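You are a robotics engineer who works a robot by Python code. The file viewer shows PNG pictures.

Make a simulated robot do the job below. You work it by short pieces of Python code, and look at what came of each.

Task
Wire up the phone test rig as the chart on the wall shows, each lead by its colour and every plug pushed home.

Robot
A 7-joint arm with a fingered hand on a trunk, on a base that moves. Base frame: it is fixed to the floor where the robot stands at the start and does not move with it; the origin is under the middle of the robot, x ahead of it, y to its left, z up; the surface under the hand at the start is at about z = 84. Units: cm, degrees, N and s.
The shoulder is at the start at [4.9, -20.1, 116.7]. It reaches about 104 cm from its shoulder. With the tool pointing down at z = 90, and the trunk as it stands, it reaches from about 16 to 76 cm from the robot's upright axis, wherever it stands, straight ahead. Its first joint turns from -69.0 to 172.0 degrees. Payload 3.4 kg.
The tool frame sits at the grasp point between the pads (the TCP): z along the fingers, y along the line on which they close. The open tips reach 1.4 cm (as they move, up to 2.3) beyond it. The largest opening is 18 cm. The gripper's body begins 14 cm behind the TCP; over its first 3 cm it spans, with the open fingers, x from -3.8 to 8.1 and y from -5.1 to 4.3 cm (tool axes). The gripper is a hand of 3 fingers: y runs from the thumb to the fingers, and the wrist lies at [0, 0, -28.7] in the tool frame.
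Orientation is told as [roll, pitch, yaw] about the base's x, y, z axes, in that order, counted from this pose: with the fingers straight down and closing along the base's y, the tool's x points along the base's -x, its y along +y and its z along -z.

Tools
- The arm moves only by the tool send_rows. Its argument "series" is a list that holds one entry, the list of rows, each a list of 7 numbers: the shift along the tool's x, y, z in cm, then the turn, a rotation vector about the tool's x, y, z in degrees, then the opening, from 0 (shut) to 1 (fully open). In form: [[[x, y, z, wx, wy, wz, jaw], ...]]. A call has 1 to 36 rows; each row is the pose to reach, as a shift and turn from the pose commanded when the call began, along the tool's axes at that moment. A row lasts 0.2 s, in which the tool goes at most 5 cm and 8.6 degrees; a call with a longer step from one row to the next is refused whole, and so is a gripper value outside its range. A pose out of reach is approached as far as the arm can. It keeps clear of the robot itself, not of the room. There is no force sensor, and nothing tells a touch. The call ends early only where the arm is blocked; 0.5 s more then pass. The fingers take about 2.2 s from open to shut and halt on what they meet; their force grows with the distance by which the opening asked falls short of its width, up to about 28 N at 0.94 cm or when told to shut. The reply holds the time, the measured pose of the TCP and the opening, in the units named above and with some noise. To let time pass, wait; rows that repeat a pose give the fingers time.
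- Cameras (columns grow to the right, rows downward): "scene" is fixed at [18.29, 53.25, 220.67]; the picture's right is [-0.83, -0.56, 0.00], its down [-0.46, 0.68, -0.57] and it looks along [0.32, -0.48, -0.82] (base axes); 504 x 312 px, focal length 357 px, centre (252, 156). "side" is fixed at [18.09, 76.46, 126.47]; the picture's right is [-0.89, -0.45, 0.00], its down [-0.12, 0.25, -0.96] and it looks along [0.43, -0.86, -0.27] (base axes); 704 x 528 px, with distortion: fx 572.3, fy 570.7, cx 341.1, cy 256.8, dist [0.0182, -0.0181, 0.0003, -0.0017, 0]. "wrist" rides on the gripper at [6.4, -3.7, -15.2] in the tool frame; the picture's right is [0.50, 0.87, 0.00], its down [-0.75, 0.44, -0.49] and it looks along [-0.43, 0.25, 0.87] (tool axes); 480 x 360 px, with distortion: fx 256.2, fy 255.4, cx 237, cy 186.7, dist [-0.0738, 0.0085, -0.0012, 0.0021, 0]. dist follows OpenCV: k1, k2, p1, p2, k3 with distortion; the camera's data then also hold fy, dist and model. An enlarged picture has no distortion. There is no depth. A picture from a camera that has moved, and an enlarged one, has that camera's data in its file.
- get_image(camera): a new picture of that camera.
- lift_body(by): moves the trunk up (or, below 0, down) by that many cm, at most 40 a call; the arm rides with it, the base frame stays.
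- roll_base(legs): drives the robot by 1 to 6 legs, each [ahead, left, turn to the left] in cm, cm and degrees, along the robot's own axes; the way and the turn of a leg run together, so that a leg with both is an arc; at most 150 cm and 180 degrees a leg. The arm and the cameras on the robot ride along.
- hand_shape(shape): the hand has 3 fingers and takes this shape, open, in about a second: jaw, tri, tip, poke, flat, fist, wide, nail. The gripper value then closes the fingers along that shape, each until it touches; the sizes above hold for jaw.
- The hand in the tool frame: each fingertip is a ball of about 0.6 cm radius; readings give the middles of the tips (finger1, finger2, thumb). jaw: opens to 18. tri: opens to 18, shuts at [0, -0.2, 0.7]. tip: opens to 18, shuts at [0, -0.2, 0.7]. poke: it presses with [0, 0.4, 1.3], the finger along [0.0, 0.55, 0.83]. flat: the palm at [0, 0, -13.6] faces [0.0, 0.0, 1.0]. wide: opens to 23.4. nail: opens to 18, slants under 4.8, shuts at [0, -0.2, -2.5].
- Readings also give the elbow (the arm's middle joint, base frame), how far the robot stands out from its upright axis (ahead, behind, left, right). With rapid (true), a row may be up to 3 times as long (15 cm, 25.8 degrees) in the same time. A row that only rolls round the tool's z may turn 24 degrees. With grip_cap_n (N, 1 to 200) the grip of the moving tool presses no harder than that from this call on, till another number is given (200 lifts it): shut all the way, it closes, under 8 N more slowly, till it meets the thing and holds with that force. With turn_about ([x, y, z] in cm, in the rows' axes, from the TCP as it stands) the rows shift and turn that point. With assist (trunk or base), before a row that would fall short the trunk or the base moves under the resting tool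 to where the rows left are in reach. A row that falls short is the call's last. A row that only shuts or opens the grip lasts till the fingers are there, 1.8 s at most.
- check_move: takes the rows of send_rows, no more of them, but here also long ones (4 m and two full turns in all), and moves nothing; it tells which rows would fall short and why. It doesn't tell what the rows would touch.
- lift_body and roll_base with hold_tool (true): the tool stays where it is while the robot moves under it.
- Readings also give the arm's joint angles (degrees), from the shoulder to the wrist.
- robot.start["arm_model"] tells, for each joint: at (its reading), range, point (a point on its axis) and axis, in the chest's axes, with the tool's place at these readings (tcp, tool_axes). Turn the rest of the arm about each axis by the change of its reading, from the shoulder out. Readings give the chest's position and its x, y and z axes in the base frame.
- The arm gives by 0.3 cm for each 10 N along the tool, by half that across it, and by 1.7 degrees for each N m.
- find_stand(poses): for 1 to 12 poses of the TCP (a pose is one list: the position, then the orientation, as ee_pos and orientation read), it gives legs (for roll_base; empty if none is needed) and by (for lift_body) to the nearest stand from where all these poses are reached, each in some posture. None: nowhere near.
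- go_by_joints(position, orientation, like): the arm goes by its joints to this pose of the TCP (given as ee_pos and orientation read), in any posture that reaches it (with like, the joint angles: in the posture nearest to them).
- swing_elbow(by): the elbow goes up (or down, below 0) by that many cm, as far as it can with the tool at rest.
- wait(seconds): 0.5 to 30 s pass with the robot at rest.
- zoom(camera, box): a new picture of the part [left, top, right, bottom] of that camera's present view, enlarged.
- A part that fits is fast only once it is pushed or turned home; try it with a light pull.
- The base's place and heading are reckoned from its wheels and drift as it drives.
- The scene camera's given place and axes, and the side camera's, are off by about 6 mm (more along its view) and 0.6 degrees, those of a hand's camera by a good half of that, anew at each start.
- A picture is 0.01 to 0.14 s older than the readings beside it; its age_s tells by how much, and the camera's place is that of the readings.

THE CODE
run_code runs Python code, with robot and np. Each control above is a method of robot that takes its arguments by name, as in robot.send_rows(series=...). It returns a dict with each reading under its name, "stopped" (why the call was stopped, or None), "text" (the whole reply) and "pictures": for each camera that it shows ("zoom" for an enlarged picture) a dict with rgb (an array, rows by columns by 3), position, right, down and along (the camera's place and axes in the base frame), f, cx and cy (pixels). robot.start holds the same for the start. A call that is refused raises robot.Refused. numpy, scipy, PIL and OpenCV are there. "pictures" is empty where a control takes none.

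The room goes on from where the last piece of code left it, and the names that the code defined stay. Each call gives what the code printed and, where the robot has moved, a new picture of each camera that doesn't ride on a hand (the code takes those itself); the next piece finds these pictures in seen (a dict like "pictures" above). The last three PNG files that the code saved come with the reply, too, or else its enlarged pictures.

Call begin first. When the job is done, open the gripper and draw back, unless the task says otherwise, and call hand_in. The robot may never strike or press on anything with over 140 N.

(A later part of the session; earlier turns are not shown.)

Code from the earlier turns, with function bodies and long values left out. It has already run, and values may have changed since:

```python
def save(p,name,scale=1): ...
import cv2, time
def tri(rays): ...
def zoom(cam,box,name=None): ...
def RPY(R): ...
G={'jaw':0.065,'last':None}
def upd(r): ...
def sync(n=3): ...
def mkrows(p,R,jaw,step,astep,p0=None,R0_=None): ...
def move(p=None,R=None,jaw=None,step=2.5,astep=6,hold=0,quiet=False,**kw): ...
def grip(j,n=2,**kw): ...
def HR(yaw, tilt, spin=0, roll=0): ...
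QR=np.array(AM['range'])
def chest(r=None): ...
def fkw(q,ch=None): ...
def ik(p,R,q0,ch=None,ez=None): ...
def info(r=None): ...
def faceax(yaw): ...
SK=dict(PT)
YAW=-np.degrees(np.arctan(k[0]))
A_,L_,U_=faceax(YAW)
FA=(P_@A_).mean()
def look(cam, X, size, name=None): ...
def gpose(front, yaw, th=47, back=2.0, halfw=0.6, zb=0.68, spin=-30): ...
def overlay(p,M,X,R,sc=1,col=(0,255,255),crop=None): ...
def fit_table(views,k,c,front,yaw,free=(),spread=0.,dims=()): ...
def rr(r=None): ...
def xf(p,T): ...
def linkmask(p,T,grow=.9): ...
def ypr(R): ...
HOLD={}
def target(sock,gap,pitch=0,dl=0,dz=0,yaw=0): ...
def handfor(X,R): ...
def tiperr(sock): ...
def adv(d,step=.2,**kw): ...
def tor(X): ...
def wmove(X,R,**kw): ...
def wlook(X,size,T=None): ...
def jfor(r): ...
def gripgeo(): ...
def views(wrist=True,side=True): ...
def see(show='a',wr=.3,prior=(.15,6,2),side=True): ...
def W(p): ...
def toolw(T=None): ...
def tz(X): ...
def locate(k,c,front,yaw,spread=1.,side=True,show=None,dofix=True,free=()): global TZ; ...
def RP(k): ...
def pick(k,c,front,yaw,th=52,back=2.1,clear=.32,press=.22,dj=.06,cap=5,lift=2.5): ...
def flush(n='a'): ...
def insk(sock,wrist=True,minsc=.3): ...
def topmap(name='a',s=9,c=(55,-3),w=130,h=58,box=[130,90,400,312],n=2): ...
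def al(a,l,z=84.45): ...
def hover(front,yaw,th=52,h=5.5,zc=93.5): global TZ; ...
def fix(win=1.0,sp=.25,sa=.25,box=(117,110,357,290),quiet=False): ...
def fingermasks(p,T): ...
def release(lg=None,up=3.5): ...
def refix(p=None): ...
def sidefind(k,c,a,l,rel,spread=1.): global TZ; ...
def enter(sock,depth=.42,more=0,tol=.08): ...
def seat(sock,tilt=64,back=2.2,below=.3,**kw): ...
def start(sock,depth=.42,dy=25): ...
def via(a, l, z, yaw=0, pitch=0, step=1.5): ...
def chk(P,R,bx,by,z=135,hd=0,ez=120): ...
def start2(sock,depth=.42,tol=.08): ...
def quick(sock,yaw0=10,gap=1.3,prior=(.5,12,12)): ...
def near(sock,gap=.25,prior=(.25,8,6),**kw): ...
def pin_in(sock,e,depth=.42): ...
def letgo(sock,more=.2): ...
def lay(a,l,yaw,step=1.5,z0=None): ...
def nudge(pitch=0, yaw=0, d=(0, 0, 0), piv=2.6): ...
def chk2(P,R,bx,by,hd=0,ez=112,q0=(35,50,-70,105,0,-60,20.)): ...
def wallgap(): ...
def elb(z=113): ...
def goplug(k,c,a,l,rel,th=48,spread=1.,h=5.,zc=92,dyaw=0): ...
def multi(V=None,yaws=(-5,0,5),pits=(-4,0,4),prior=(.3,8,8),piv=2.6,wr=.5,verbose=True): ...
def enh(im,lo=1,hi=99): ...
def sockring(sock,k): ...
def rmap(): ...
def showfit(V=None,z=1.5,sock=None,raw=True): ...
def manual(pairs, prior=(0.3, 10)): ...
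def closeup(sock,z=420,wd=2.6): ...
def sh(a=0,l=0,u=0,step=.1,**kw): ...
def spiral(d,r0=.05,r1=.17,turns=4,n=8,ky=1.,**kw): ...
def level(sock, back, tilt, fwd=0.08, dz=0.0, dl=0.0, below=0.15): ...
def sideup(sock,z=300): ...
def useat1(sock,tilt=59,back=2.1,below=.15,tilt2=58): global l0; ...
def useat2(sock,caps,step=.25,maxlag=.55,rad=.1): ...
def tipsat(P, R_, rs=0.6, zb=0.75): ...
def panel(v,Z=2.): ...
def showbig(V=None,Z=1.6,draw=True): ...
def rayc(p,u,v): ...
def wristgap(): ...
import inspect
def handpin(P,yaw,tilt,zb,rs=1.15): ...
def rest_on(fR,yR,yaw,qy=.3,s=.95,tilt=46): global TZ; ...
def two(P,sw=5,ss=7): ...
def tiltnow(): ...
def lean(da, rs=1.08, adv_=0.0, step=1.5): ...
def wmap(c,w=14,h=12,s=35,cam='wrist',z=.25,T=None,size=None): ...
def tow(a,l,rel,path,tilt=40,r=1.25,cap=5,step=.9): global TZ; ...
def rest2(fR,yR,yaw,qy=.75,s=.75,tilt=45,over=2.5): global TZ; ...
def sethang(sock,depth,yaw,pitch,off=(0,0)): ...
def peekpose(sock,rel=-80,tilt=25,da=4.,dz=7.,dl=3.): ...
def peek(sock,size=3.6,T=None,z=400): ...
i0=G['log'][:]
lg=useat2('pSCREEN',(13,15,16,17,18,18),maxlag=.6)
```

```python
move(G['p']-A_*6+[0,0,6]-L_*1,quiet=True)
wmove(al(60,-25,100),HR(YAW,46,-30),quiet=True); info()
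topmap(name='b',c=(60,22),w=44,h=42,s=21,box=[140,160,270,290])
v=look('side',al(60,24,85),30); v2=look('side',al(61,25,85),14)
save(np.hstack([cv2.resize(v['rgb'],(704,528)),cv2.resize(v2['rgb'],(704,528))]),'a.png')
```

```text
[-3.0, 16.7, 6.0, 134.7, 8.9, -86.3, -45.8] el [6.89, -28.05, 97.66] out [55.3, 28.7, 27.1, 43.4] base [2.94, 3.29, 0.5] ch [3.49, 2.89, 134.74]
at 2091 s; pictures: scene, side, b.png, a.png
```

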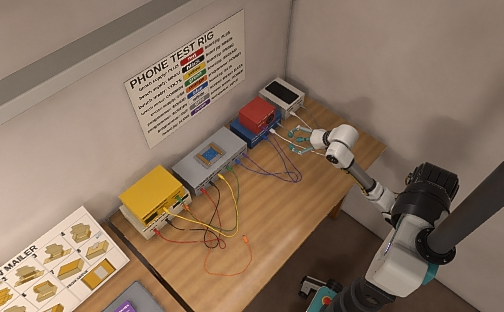

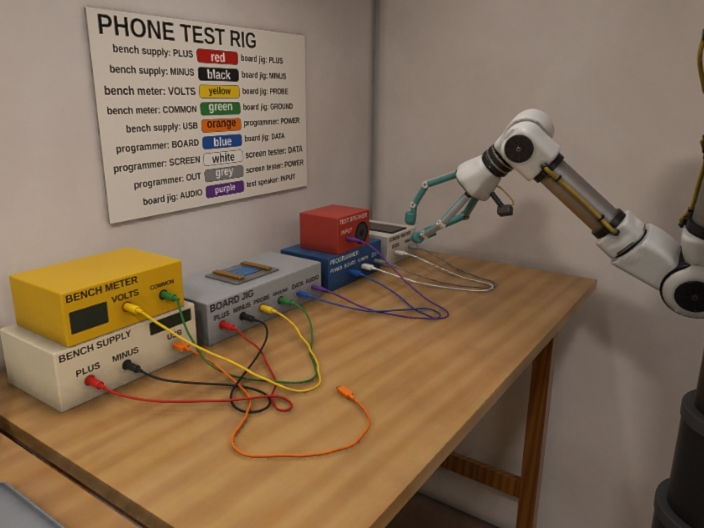

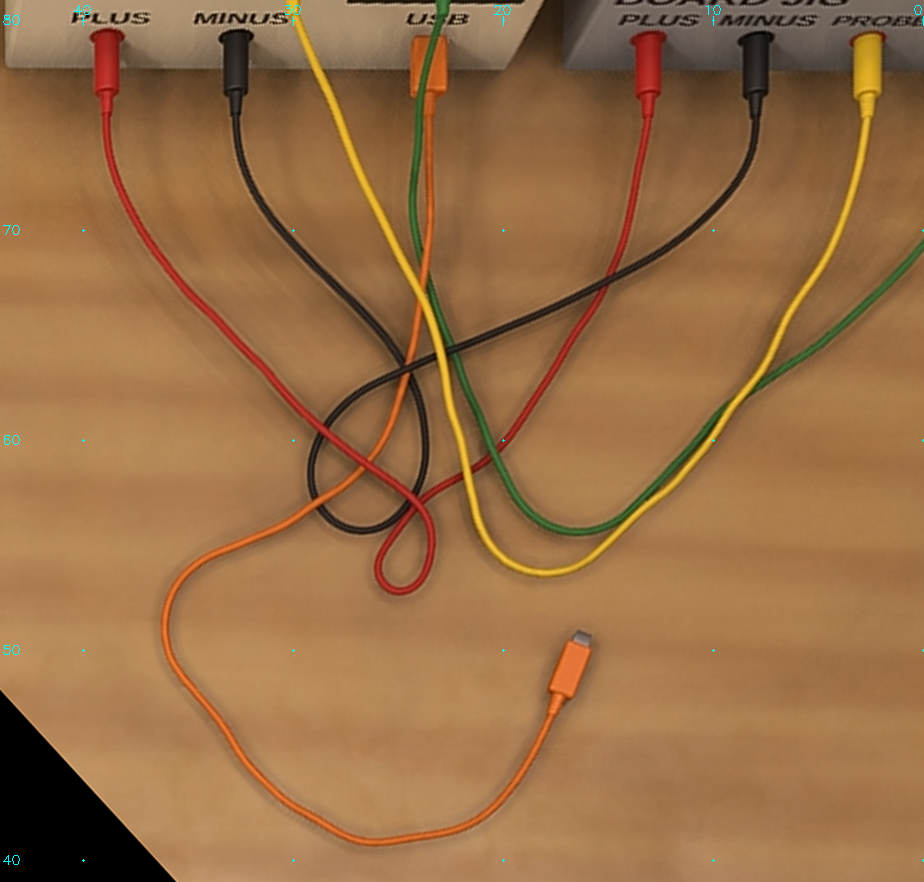

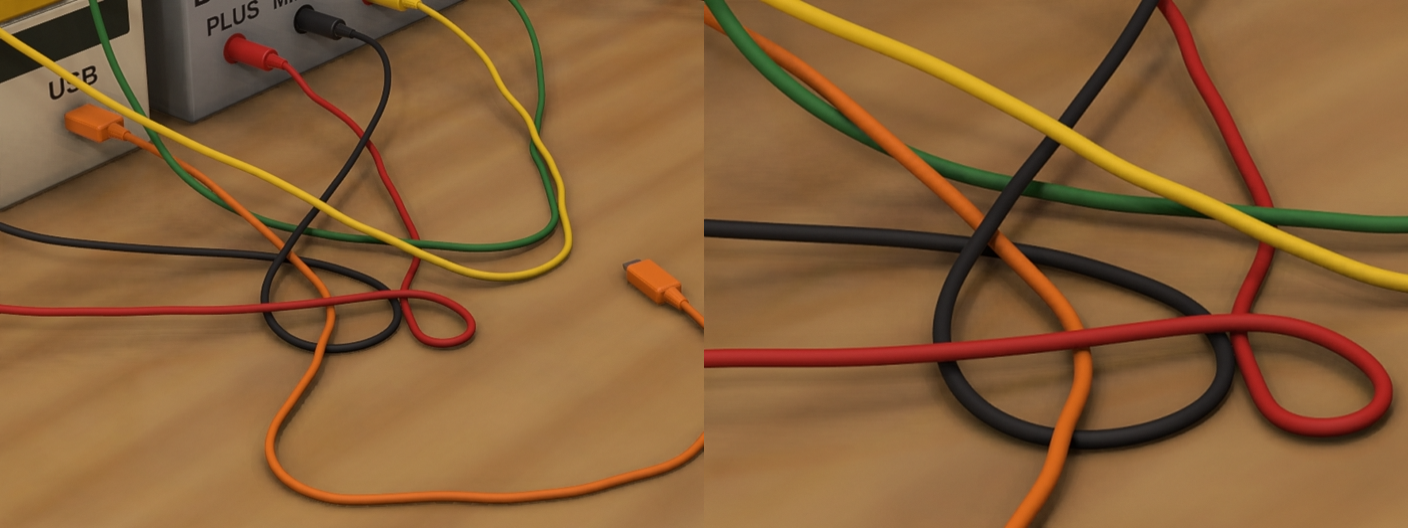

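```python
f,y=sidefind('C','orange',50.3,16.4,-22,spread=1.)
print(SK['sUSB']@L_,SK['pPOWER']@L_)
PS=[gpose(f,y,th=50)]
for a,l,rel in((57,8,-40),(62,-4,-50),(60,-27,-60),(76,-20.5,0)):
    p_,R_=gpose(al(a,l),YAW+rel,th=50 if a<70 else 60); PS.append((p_+[0,0,4 if a<70 else 2],R_))
r=G['last']; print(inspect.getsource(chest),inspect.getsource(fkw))
q0=np.array(r['joint angles'],float)
for dy in (0,7,14,20):
    print('dy',dy); q=q0
    for p_,R_ in PS:
        q,e,el=ik(tor(p_)-[0,dy,0],G['T'][0].T@R_,q,ez=106); print('   ',q.round(0),round(e,2),(el+[0,dy,0]).round(0))
print(robot.find_stand(poses=[[*map(float,tor(p_)),*map(float,RPY(G['T'][0].T@R_))] for p_,R_ in PS])['text'])
save(cv2.resize(G['sf'],None,fx=1.5,fy=1.5),'a.png')
```

```text
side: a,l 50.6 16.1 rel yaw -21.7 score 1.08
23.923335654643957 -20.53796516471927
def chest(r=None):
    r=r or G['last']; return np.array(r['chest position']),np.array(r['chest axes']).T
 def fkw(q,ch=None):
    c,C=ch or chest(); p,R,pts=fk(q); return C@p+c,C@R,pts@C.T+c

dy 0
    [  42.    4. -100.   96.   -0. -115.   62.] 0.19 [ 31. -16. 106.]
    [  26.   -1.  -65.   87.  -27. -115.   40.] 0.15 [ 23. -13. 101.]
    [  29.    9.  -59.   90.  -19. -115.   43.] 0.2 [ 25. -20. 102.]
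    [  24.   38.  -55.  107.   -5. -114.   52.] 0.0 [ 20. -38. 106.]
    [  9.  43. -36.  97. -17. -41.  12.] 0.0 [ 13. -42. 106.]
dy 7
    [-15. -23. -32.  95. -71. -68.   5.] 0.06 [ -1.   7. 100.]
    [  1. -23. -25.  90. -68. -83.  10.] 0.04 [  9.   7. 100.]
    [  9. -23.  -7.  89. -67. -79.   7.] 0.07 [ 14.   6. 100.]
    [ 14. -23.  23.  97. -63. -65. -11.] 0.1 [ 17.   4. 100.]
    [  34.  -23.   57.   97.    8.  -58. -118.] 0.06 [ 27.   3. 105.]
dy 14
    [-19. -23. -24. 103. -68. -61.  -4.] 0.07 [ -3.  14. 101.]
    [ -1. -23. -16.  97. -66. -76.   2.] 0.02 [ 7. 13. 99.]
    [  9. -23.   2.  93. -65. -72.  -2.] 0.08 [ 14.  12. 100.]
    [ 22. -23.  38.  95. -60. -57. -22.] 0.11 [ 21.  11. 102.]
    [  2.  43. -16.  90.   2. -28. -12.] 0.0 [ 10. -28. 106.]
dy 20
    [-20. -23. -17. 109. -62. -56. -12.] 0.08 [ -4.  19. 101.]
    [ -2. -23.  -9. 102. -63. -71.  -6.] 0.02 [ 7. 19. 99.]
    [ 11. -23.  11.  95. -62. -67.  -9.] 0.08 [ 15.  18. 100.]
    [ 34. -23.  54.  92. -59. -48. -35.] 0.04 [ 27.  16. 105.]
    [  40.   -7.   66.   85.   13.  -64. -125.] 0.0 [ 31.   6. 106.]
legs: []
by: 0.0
at 2091 s; pictures: scene, side, a.png
```

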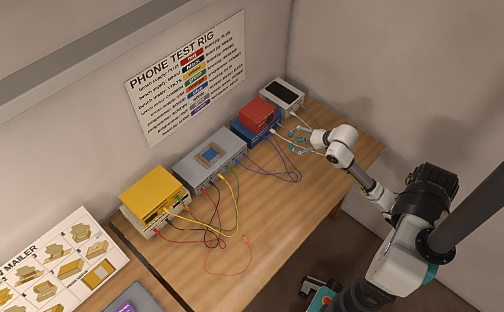

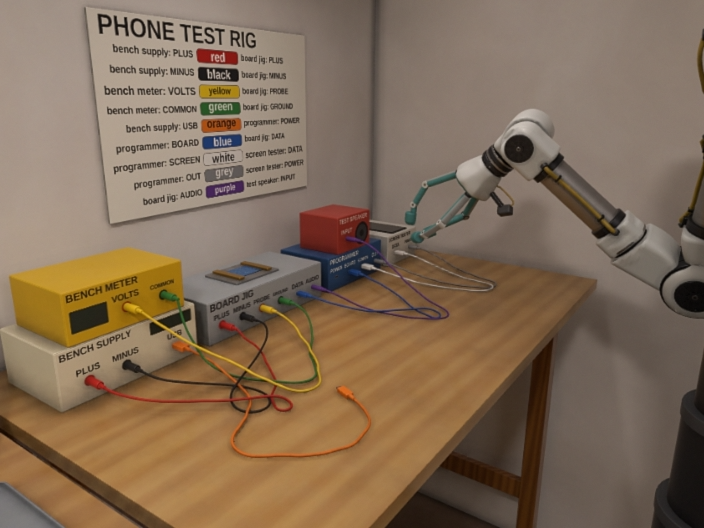

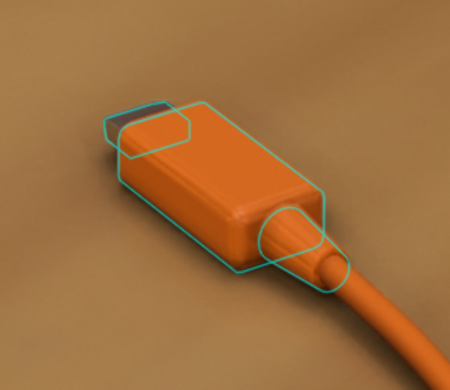

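```python
for dy in (15,22,28):
    print('dy',dy)
    for p_,R_ in PS:
        best=[]
        for q0 in ([0,30,-20,115,-10,-80,10],[15,30,-50,105,-10,-95,30],[0,45,0,100,10,-50,-10]):
            q,e,el=ik(tor(p_)-[0,dy,0],G['T'][0].T@R_,np.array(q0,float))
            if e<.05: best.append((min((q-QR[:,0]).min(),(QR[:,1]-q).min()),q,el))
        if best:
            m,q,el=max(best,key=lambda b:b[0]); print('   margin %.0f'%m,q.round(0),(el+[0,dy,0]).round(0))
        else: print('   none')
```

```text
dy 15
   margin 24 [ -6.   1. -43. 106. -51. -84.  11.] [ 4. -0. 96.]
   margin 18 [  7.  -0. -36. 100. -47. -97.  15.] [12.  1. 97.]
   margin 19 [ 12.   7. -26.  97. -39. -96.  17.] [16. -5. 98.]
   margin 24 [  5.  23.  -9. 100. -26. -91.  16.] [ 12. -16.  99.]
   margin 59 [  9.  57. -37.  85. -15. -23.  23.] [ 12. -33. 113.]
dy 22
   margin 30 [ -9.   7. -37. 112. -46. -80.   8.] [ 2.  2. 96.]
   margin 21 [  4.   6. -30. 106. -42. -94.  12.] [11.  3. 96.]
   margin 22 [ 10.  13. -21.  99. -34. -93.  15.] [15. -2. 98.]
   margin 30 [  5.  28.  -5.  97. -20. -85.  15.] [ 12. -12. 101.]
   margin 67 [  8.  58. -33.  77. -10. -13.  18.] [ 11. -26. 114.]
dy 28
   margin 28 [-12.  12. -31. 116. -41. -77.   6.] [ 0.  5. 97.]
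   margin 24 [  2.  11. -25. 109. -37. -91.  10.] [10.  5. 97.]
   margin 26 [  9.  18. -17. 100. -29. -89.  13.] [14.  1. 99.]
   margin 35 [  5.  32.  -2.  92. -15. -80.  14.] [ 11.  -9. 102.]
   margin 69 [ 10.  58. -30.  71.  10.  -8.  -4.] [ 12. -20. 114.]
at 2091 s; pictures: none, as the robot has not moved
```

```python
r=upd(robot.roll_base(legs=[[1.5,19,0]])); print(r['stopped'],r['robot x, y, heading']); sync(); move(G['p']+[0,0,.5]); sync(); refix(); info()
```

```text
None [4.52, 22.25, 0.9]
at [ 57.43 -14.59 100.57] [ 27.3 -38.6 -47.9] err [0.03 0.19 0.04] [-0.08 -0.01 -0.04] w 2.76
refix 29 0.003 [-0.13  0.5  -0.1 ] [ 0.    0.03 -0.47]
offset here [-0.35 -0.19 -0.21] yaw -0.46 cmd-read [-0.01  0.06  0.16]
[-2.4, 17.3, 5.7, 135.1, 9.3, -87.4, -45.3] el [8.35, -9.3, 97.76] out [55.3, 28.8, 26.5, 43.4] base [4.08, 22.29, 0.8] ch [4.68, 22.01, 134.62]
at 2100 s; pictures: scene, side, 3614_zoom.png, 3616_zoom.png, 3618_zoom.png
```

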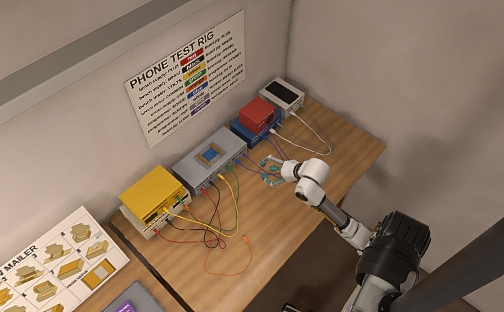

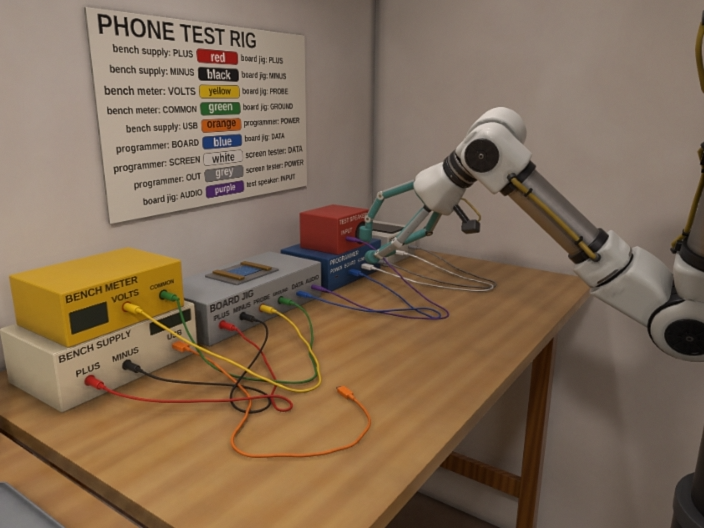

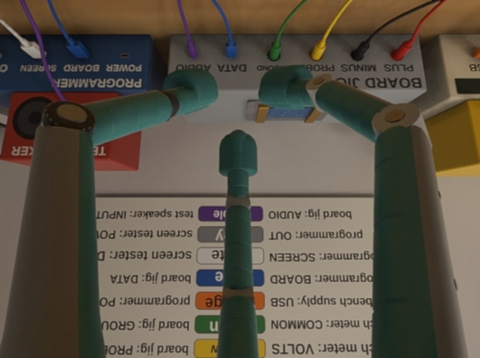

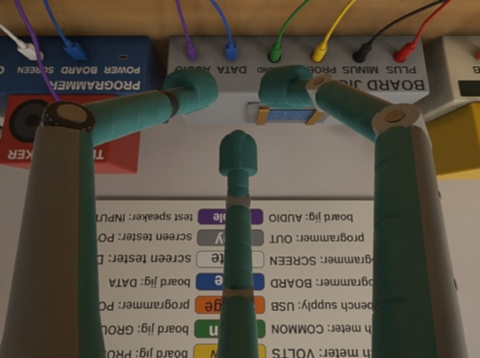

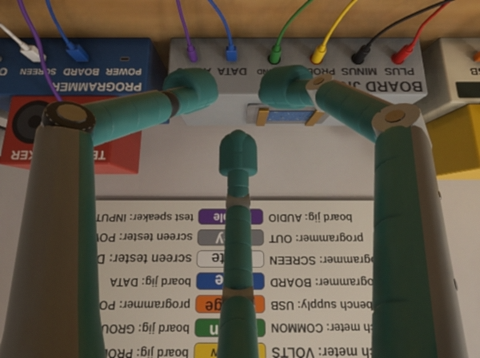

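```python
upd(robot.swing_elbow(by=5)); info()
gp,gR=gpose(f,y,th=50)
print(robot.check_move(series=[mkrows(tor(gp+[0,0,9]),G['T'][0].T@gR,G['jaw'],4,10)+mkrows(tor(gp),G['T'][0].T@gR,G['jaw'],500,500)])['text'][:300])
f,y=goplug('C','orange',50.6,16.1,-21.7,th=50,spread=.5,h=4.5,zc=94)
print(f@A_,f@L_,y-YAW)
```

```text
[-6.8, 33.0, -0.7, 135.9, 12.9, -81.6, -29.1] el [6.18, -18.23, 102.25] out [55.3, 28.8, 26.5, 49.4] base [4.08, 22.29, 0.8] ch [4.68, 21.94, 134.6]
every row is in reach
fingertips at the last pose, as now bent (base frame): [[51.5, 11.1, 84.4], [52.3, 8.6, 86.7], [49.8, 8.1, 84.4]]
side: a,l 50.6 16.1 rel yaw -21.7 score 1.09
[-8.2, 3.6, -41.6, 116.8, -49.7, -87.7, 4.2] el [3.59, 1.8, 96.01] out [48.6, 28.8, 26.5, 28.6] base [4.08, 22.29, 0.8] ch [4.61, 22.28, 134.72]
wall gap 56.8
plug [52.43  8.35 84.24] (a,l 50.6 16.1) yaw -30.5 score 0.98 {}
50.60139994207441 16.08005409450741 -21.888065504010914
at 2105 s; pictures: scene, side, a.png
```

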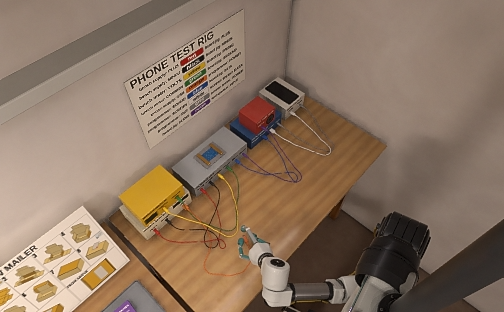

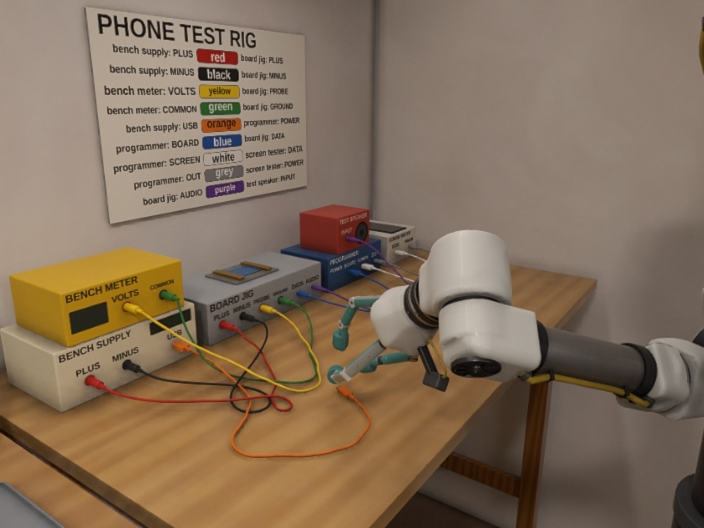

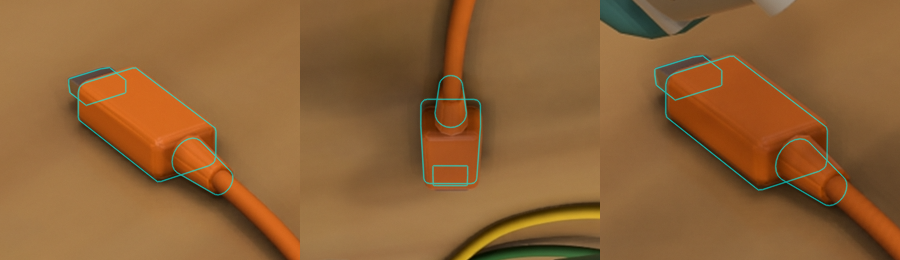

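```python
G['pics']=[]
pick('C','orange',f,y,th=50,back=2.1,press=.3,dj=.1,cap=5,lift=1.2)
via(50,4,86,yaw=-42,step=3)
via(53,-9,87,yaw=-58,step=3)
via(56,-15,88.5,yaw=-62,step=2)
G['V']=views(side=False); i1=showfit(z=1.3)
v=look('side',al(60,15,85),46); save(np.hstack([cv2.resize(v['rgb'],(704,528)),np.pad(i1,((0,528-i1.shape[0]),(0,0),(0,0)))]),'b.png')
```

```text
centre -0.03 axial -0.11 yaw -0.1 sc 0.96; ez -0.04 down [-0.03  0.    0.24] [0.67 2.71 0.6 ] [1.81 1.87 1.67]
closed [1.3  0.62 1.24] lifted [1.34 0.8  1.23]
via 50 4 86 [1.23 0.8  1.23]
via 53 -9 87 [1.23 0.8  1.23]
via 56 -15 88.5 [1.23 0.8  1.23]
at 2118 s; pictures: scene, side, a.png, b.png
```

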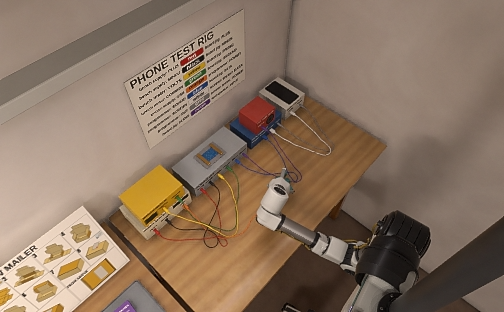

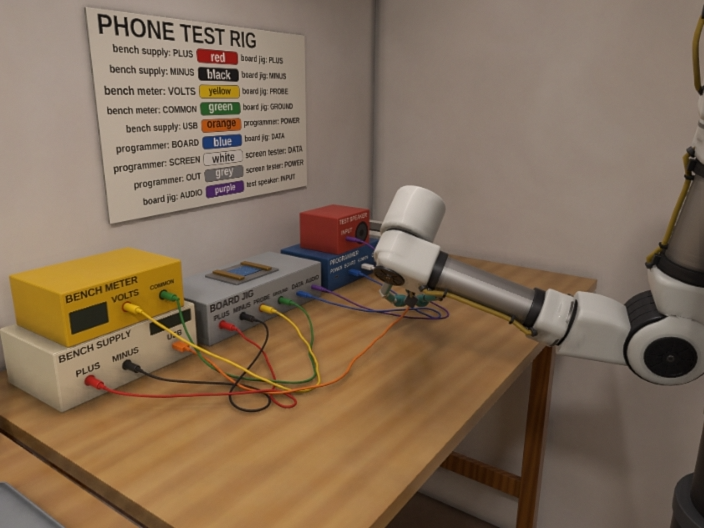

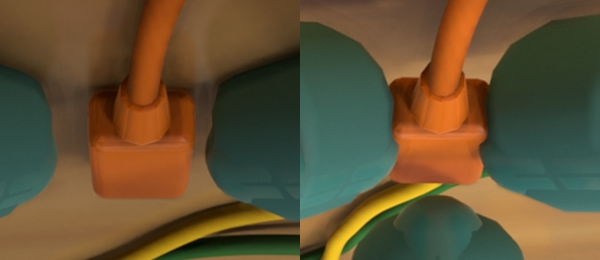

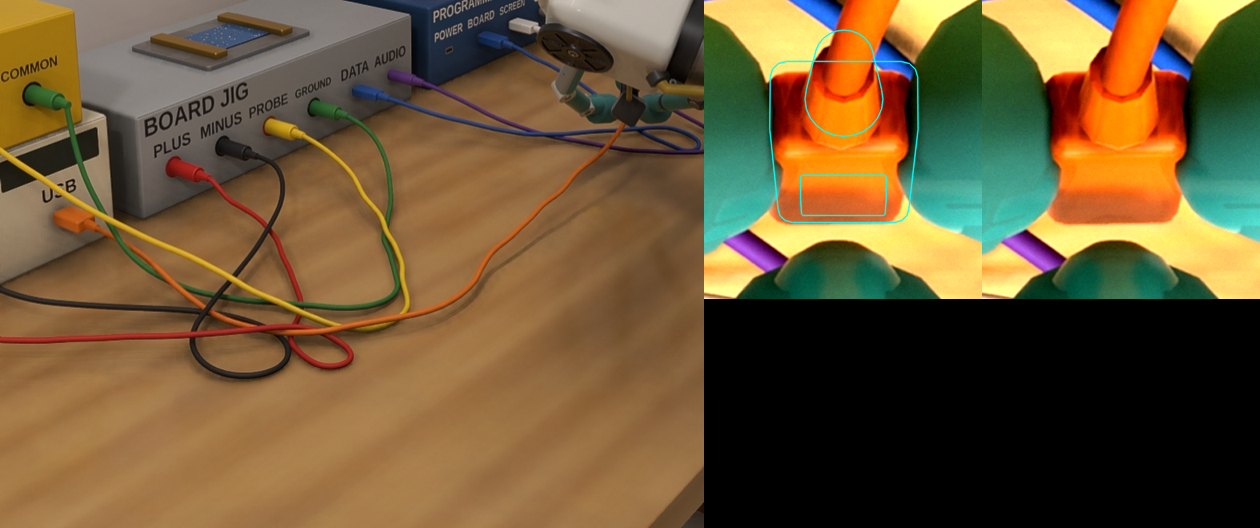

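```python
via(59,-22,89.5,yaw=-65,step=1.5)
via(60.5,-28,90,yaw=-65,step=1.2)
i0=cv2.resize(look('side',al(64,12,85),50)['rgb'],(704,528))
via(64,-22,89.5,yaw=-40,step=2)
i2=cv2.resize(look('side',al(64,8,85),56)['rgb'],(704,528))
G['V']=views(side=False); i1=showfit(z=1.3,raw=False)
save(np.hstack([i0,i2,np.pad(i1,((0,528-i1.shape[0]),(0,0),(0,0)))]),'b.png')
```

```text
via 59 -22 89.5 [1.16 0.8  1.23]
via 60.5 -28 90 [1.28 0.8  1.23]
via 64 -22 89.5 [1.28 0.8  1.23]
at 2124 s; pictures: scene, side, b.png
```

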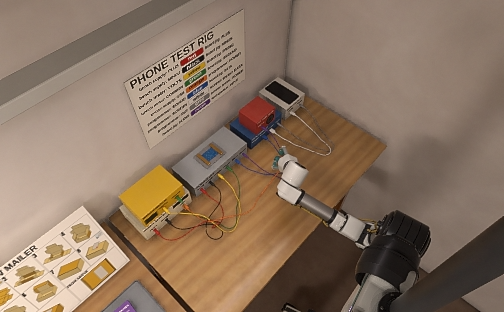

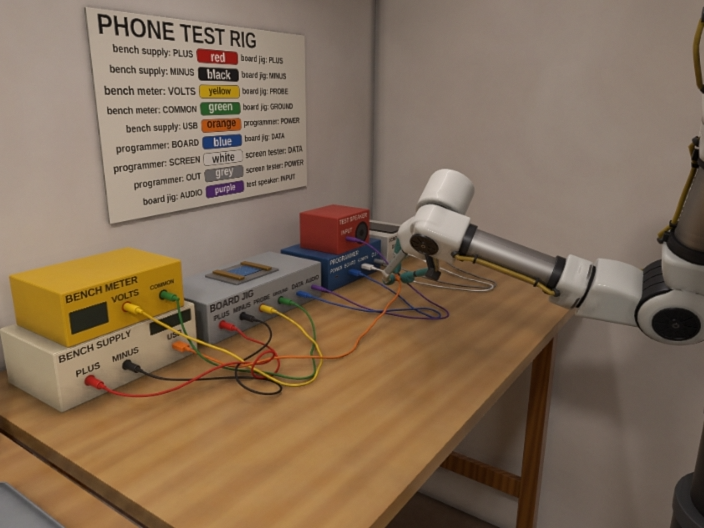

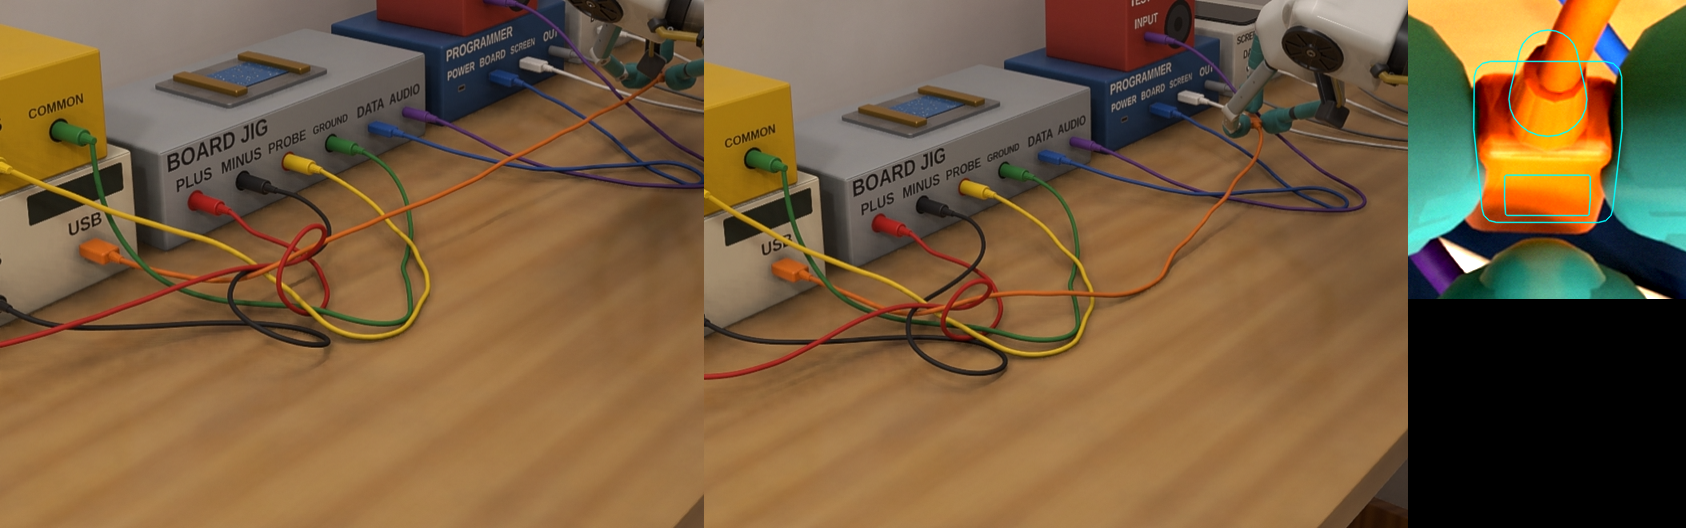

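```python
via(67,-16.5,89.3,yaw=-18,step=2)
via(73,-17,88.5,yaw=-5,step=2)
G['wide']=False
move(*handfor(*target('pPOWER',1.,dl=.15,dz=.1,pitch=2)),step=1.2,astep=4,quiet=True); see(None,wr=.5,prior=(.3,8,8)); gripgeo()
print(tiperr('pPOWER'),G['nfix'],tiltnow())
save(showfit(sock='pPOWER'),'b.png')
save(look('side',SK['pPOWER']-A_*6+U_*2,24)['rgb'],'a.png')
```

```text
via 67 -16.5 89.3 [1.28 0.8  1.23]
via 73 -17 88.5 [1.28 0.8  1.23]
  in hand [-0.05  0.13  0.13] [-4.04 -2.26] ypr [-2.48 -1.95 -0.32] [0.39, -0.01]
  pinch 2.02 behind, 0.37 above axis; top tip 1.32 behind, 1.52 above; lean 52.0
  tip depth,left,up [-0.95  0.41 -0.03] r [1.23 0.8  1.37]
[-0.95  0.41 -0.03] 7 49.99999999999996
at 2133 s; pictures: scene, side, b.png, a.png
```

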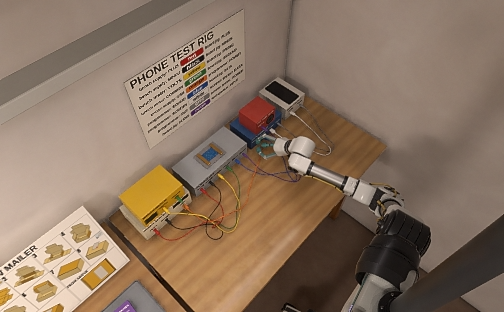

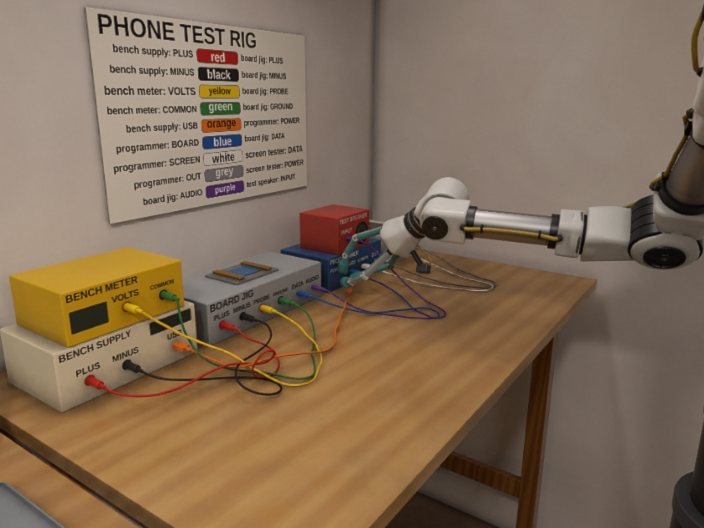

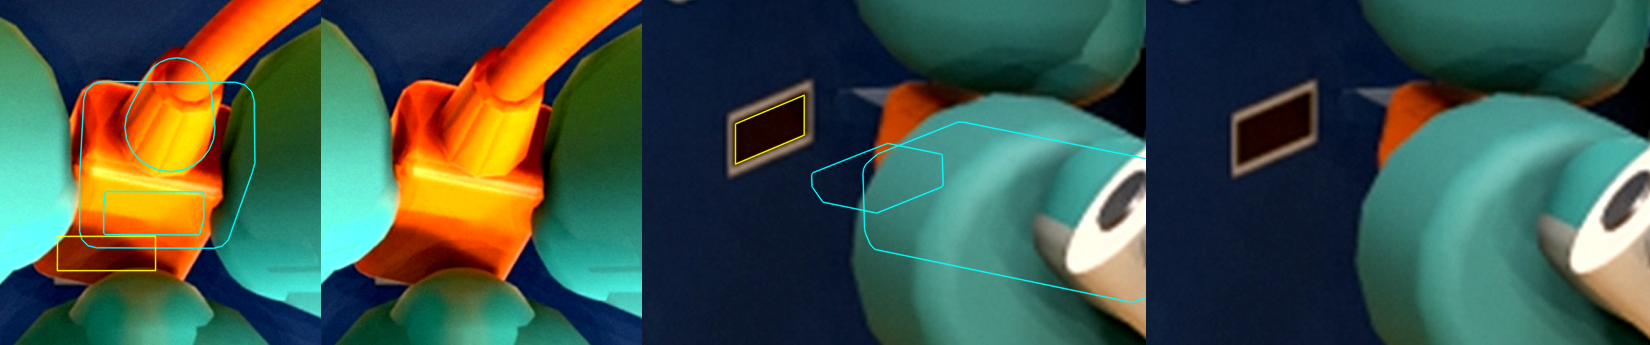

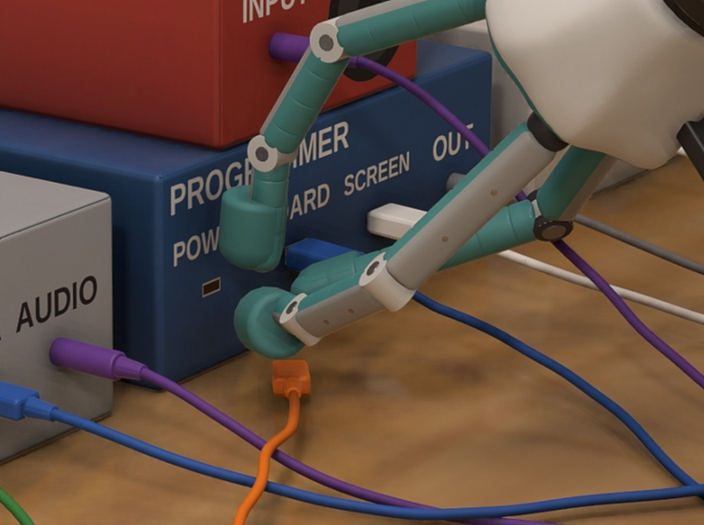

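```python
sh(-2.5,3.5,1.5,step=1.); sh(-5,0,3,step=1.5); grip(jfor(RP('C')+.45),grip_cap_n=200)
wmove(*handpin(al(68,-16),YAW-15,44,8),quiet=True); info()
save(np.hstack([wmap((68,-16),w=26,h=22,s=26),cv2.resize(look('side',al(68,-8,85),44)['rgb'],(764,573))]),'a.png')
```

```text
[3.1, 36.6, -5.8, 110.1, 9.7, -71.4, -18.8] el [12.04, -20.04, 103.97] out [63.0, 28.8, 26.5, 52.2] base [4.09, 22.29, 0.8] ch [4.73, 21.95, 134.63]
Traceback (most recent call last):
  File "code331", line 3, in <module>
    save(np.hstack([wmap((68,-16),w=26,h=22,s=26),cv2.resize(look('side',al(68,-8,85),44)['rgb'],(764,573))]),'a.png')
         ~~~~~~~~~^^^^^^^^^^^^^^^^^^^^^^^^^^^^^^^^^^^^^^^^^^^^^^^^^^^^^^^^^^^^^^^^^^^^^^^^^^^^^^^^^^^^^^^^^^^
ValueError: all the input array dimensions except for the concatenation axis must match exactly, but along dimension 0, the array at index 0 has size 572 and the array at index 1 has size 573
at 2139 s; pictures: scene, side, 3667_zoom.png, 3668_zoom.png
```

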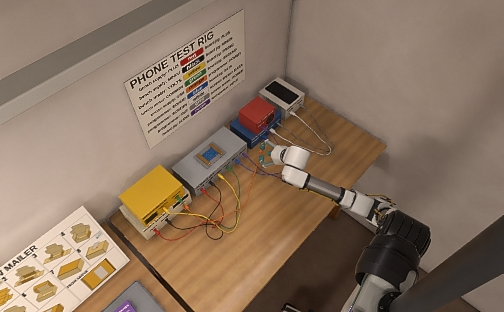

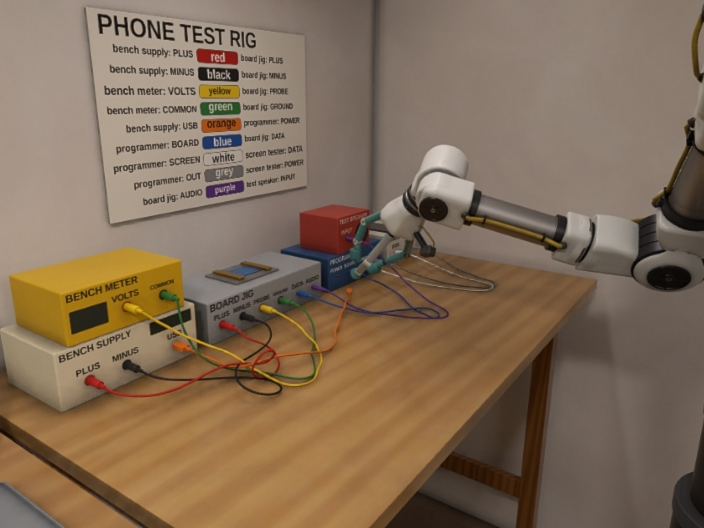

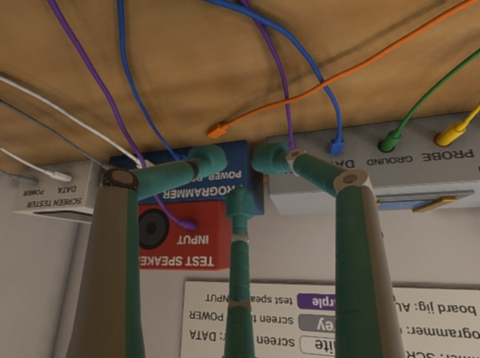

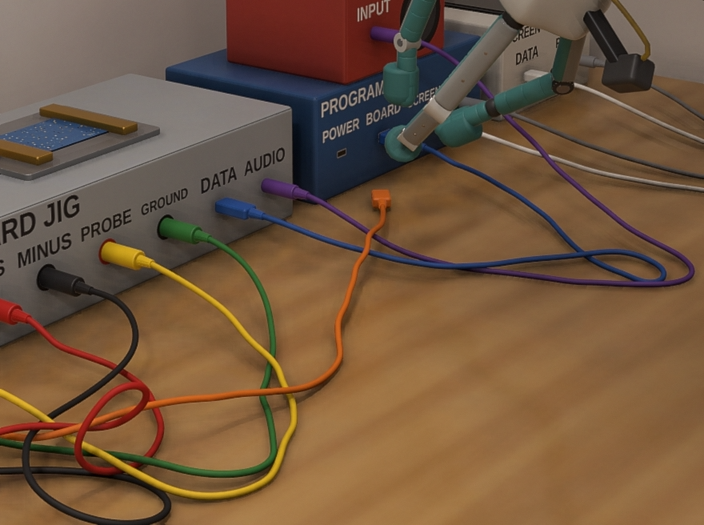

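```python
def hs(L): 
    h=max(a.shape[0] for a in L); return np.hstack([np.pad(a,((0,h-a.shape[0]),(0,0),(0,0))) for a in L])
f,y=sidefind('C','orange',74,-21,-60,spread=1.5)
try: f,y=locate('C','orange',f,y,spread=.8)
except RuntimeError as e: print(e)
print(f@A_,f@L_,y-YAW)
save(hs([wmap((68,-16),w=26,h=22,s=26),np.vstack(G['pics'])]),'a.png')
```

```text
side: a,l 75.2 -21.6 rel yaw -53.0 score 0.74
plug [ 71.16 -32.54  84.28] (a,l 75.2 -21.6) yaw -67.6 score 0.75 {}
75.21602012495696 -21.562751633036203 -59.035985256839794
at 2139 s; pictures: a.png
```

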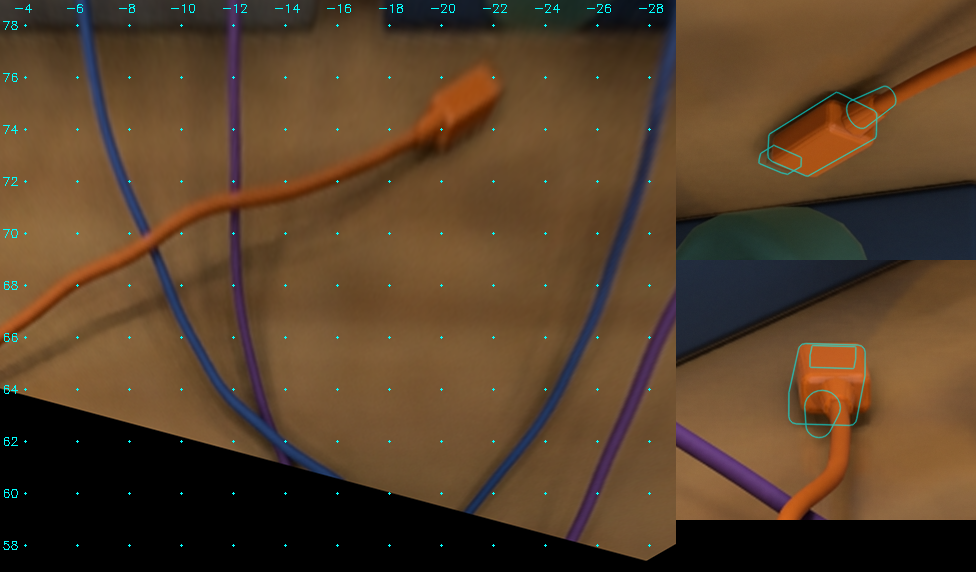

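```python
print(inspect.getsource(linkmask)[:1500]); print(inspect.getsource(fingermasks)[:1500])
# triangulate the left finger's joints from the side and wrist cameras
X=toolw()[0]; v=look('side',X-A_*4+U_*3,26); w=xf(W(zoom('wrist',(0,0,480,360))),G['T']); G['vv']=(v,w)
save(hs([v['rgb'],cv2.resize(w['rgb'],None,fx=1.466,fy=1.466)]),'a.png'); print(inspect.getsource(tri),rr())
```

```text
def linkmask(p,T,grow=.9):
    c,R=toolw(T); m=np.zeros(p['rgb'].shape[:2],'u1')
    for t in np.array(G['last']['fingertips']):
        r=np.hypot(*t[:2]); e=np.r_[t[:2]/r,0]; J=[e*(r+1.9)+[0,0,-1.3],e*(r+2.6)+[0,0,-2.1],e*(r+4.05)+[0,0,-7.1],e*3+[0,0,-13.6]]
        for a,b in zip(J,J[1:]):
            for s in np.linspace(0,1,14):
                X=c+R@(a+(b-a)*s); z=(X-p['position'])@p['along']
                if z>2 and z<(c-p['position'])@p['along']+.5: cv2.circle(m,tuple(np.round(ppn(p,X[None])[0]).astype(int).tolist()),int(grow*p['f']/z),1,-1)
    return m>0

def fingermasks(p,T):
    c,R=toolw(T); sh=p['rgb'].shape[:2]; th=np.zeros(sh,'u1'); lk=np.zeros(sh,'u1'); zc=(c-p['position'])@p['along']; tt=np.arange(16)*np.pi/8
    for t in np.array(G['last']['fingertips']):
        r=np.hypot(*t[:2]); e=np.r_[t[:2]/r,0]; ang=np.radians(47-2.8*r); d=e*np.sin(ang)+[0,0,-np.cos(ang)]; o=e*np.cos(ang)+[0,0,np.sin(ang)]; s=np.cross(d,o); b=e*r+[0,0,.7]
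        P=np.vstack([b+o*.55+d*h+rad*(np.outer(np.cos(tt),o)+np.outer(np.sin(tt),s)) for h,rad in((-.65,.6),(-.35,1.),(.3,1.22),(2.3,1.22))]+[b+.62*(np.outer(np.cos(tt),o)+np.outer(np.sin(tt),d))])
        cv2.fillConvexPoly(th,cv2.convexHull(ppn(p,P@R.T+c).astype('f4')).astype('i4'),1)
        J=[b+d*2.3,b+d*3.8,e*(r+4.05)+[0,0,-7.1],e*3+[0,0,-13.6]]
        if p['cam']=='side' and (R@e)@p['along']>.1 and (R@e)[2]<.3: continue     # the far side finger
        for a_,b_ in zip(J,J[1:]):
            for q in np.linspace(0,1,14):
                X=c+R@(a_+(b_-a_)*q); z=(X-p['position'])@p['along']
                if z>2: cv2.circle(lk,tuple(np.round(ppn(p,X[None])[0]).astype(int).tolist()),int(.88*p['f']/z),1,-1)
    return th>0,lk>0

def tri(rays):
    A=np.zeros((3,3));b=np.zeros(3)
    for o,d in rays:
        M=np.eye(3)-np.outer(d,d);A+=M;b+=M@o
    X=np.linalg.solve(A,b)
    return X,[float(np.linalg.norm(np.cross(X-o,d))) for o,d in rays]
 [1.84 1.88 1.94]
at 2139 s; pictures: a.png
```

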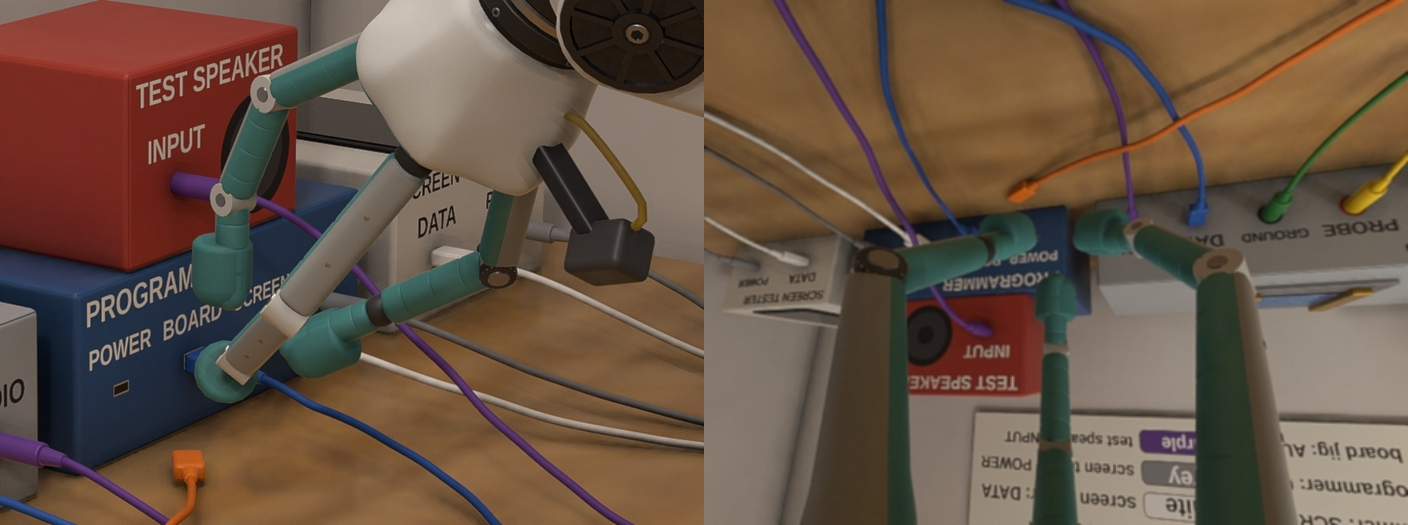

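```python
def handpts(c,R,r):
    P=[]
    for e in(np.array([.866,.5,0]),np.array([-.866,.5,0]),np.array([0,-1.,0])):
        ang=np.radians(47-2.8*r); d=e*np.sin(ang)+[0,0,-np.cos(ang)]; o=e*np.cos(ang)+[0,0,np.sin(ang)]; b=e*r+[0,0,.7]
        P.append([*b,.6]); P+=[[*(b+o*.45+d*h),.95] for h in(.4,1.1,1.8)]
        J=[b+d*2.3,b+d*3.8,e*(r+4.05)+[0,0,-7.1],e*3+[0,0,-13.6]]
        for a_,b_ in zip(J,J[1:]): P+=[[*(a_+(b_-a_)*q),.88] for q in np.linspace(0,1,8)]
    P.append([6.4,-3.7,-15.2,2.2]); P=np.array(P); return P[:,:3]@R.T+c,P[:,3]
def poly(pts,n=12): pts=np.array([al(*p) for p in pts]); return np.vstack([np.linspace(a,b,n) for a,b in zip(pts,pts[1:])])
OB={'aud':(poly([(77.9,-12,87.1),(74.3,-12,87.1)]),.5),'purL':(poly([(74.3,-12,87.1),(70,-12,85.3),(65,-12.5,84.3),(55,-14,84.1)]),.2),
    'blC':(poly([(77.9,-7,87.1),(74.3,-7,87.1)]),.65),'blL':(poly([(74.3,-7,87.1),(69,-8.7,85.2),(63,-12,84.6),(57,-19,84.6)]),.2),
    'blA':(poly([(77.9,-26,87.1),(74.3,-26,87.1)]),.8),'blR':(poly([(74.3,-26,87.1),(69,-25.7,85.2),(63,-23.7,84.2),(57,-19.5,84.1)]),.2),
    'purR':(poly([(77.9,-24.5,94),(74.3,-24.5,94),(70,-25,91.5),(65,-25,87.5),(58,-24,84.3)]),.3)}
def clr(c,R,r):
    P,rad=handpts(c,R,r); o={k:round(float((np.linalg.norm(P[:,None]-Q[None],axis=2)-rad[:,None]).min()-q),1) for k,(Q,q) in OB.items()}
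    m=(P[:,2]-rad<90.6)|((P@L_<-19)&(P@L_>-34)&(P[:,2]-rad<98.5)); o['panel']=round(float((FA-P@A_-rad)[m].min()),1); return o
print(SK['kINPUT'])
Pn=f-faceax(YAW-54)[0]*2.1
for rel in(-54,-42,-32):
    for th in(40,50):
        gp,gR=gpose(Pn+faceax(YAW+rel)[0]*2.1,YAW+rel,th=th,back=2.1); print(rel,th,clr(gp,gR,1.8),'hover',clr(gp+[0,0,2.8],gR,1.8))
```

```text
[ 73.4  -35.86  95.12]
-54 40 {'aud': -0.2, 'purL': 0.1, 'blC': 3.4, 'blL': 3.8, 'blA': 2.5, 'blR': 3.2, 'purR': 3.0, 'panel': 1.5} hover {'aud': 1.9, 'purL': 2.3, 'blC': 5.0, 'blL': 5.5, 'blA': 3.0, 'blR': 3.8, 'purR': 2.0, 'panel': 1.5}
-54 50 {'aud': -1.2, 'purL': -0.9, 'blC': 2.5, 'blL': 2.7, 'blA': 2.8, 'blR': 3.5, 'purR': 3.8, 'panel': 1.5} hover {'aud': 1.1, 'purL': 1.4, 'blC': 3.8, 'blL': 4.2, 'blA': 3.5, 'blR': 4.0, 'purR': 2.7, 'panel': 1.5}
-42 40 {'aud': 0.3, 'purL': 0.4, 'blC': 3.9, 'blL': 3.7, 'blA': 2.8, 'blR': 3.6, 'purR': 3.1, 'panel': 1.2} hover {'aud': 1.9, 'purL': 2.2, 'blC': 5.4, 'blL': 5.6, 'blA': 3.3, 'blR': 3.6, 'purR': 2.3, 'panel': 1.2}
-42 50 {'aud': 0.3, 'purL': -0.3, 'blC': 3.3, 'blL': 2.6, 'blA': 3.1, 'blR': 3.8, 'purR': 3.9, 'panel': 1.5} hover {'aud': 1.3, 'purL': 1.6, 'blC': 4.5, 'blL': 4.5, 'blA': 3.4, 'blR': 3.6, 'purR': 2.9, 'panel': 1.5}
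-32 40 {'aud': 1.2, 'purL': 0.9, 'blC': 4.8, 'blL': 4.0, 'blA': 3.1, 'blR': 3.1, 'purR': 3.0, 'panel': 0.9} hover {'aud': 2.1, 'purL': 2.4, 'blC': 6.0, 'blL': 5.9, 'blA': 3.2, 'blR': 3.3, 'purR': 2.6, 'panel': 0.9}
-32 50 {'aud': 1.4, 'purL': 0.2, 'blC': 4.6, 'blL': 2.9, 'blA': 3.3, 'blR': 3.1, 'purR': 3.4, 'panel': 1.3} hover {'aud': 1.8, 'purL': 2.0, 'blC': 5.5, 'blL': 4.9, 'blA': 3.1, 'blR': 3.3, 'purR': 2.9, 'panel': 1.3}
at 2139 s; pictures: none, as the robot has not moved
```

```python
yh=YAW-42
hover(Pn+faceax(yh)[0]*2.1,yh,th=42,h=3.6,zc=90); print(clr(*toolw(),1.8))
T=fix(quiet=True,box=(60,110,420,360))[0]; G['Tn']=T; mid=f-faceax(y)[0]*1.4
V=[wlook(mid,8,T),look('side',mid,9)]; TZ=tz(f)
X,yw_,R,sc,ex,M=fit_table(V,'C','orange',f,YAW-54,free=('pitch','z','roll'),spread=.4); print(X@A_,X@L_,X[2]-TZ,yw_-YAW,sc,ypr(R),G['nfix'])
save(hs([overlay(v,M,X,R,1,crop=(400,340)) for v in V]),'a.png'); fO,yO,RO=X,yw_,R
```

```text
[21.9, 25.8, -11.9, 83.6, -7.4, -78.0, -0.8] el [22.88, -13.47, 103.2] out [68.1, 28.7, 26.5, 56.3] base [4.08, 22.29, 0.8] ch [5.03, 21.91, 134.61]
{'aud': 6.4, 'purL': 5.6, 'blC': 8.6, 'blL': 6.4, 'blA': 10.0, 'blR': 8.4, 'purR': 6.0, 'panel': 8.9}
75.10121439792587 -21.340273818492502 0.47046706897090473 -52.782120237856034 0.8578757378689366 [-61.36  -3.73  -2.44] 18
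at 2142 s; pictures: scene, side, a.png
```

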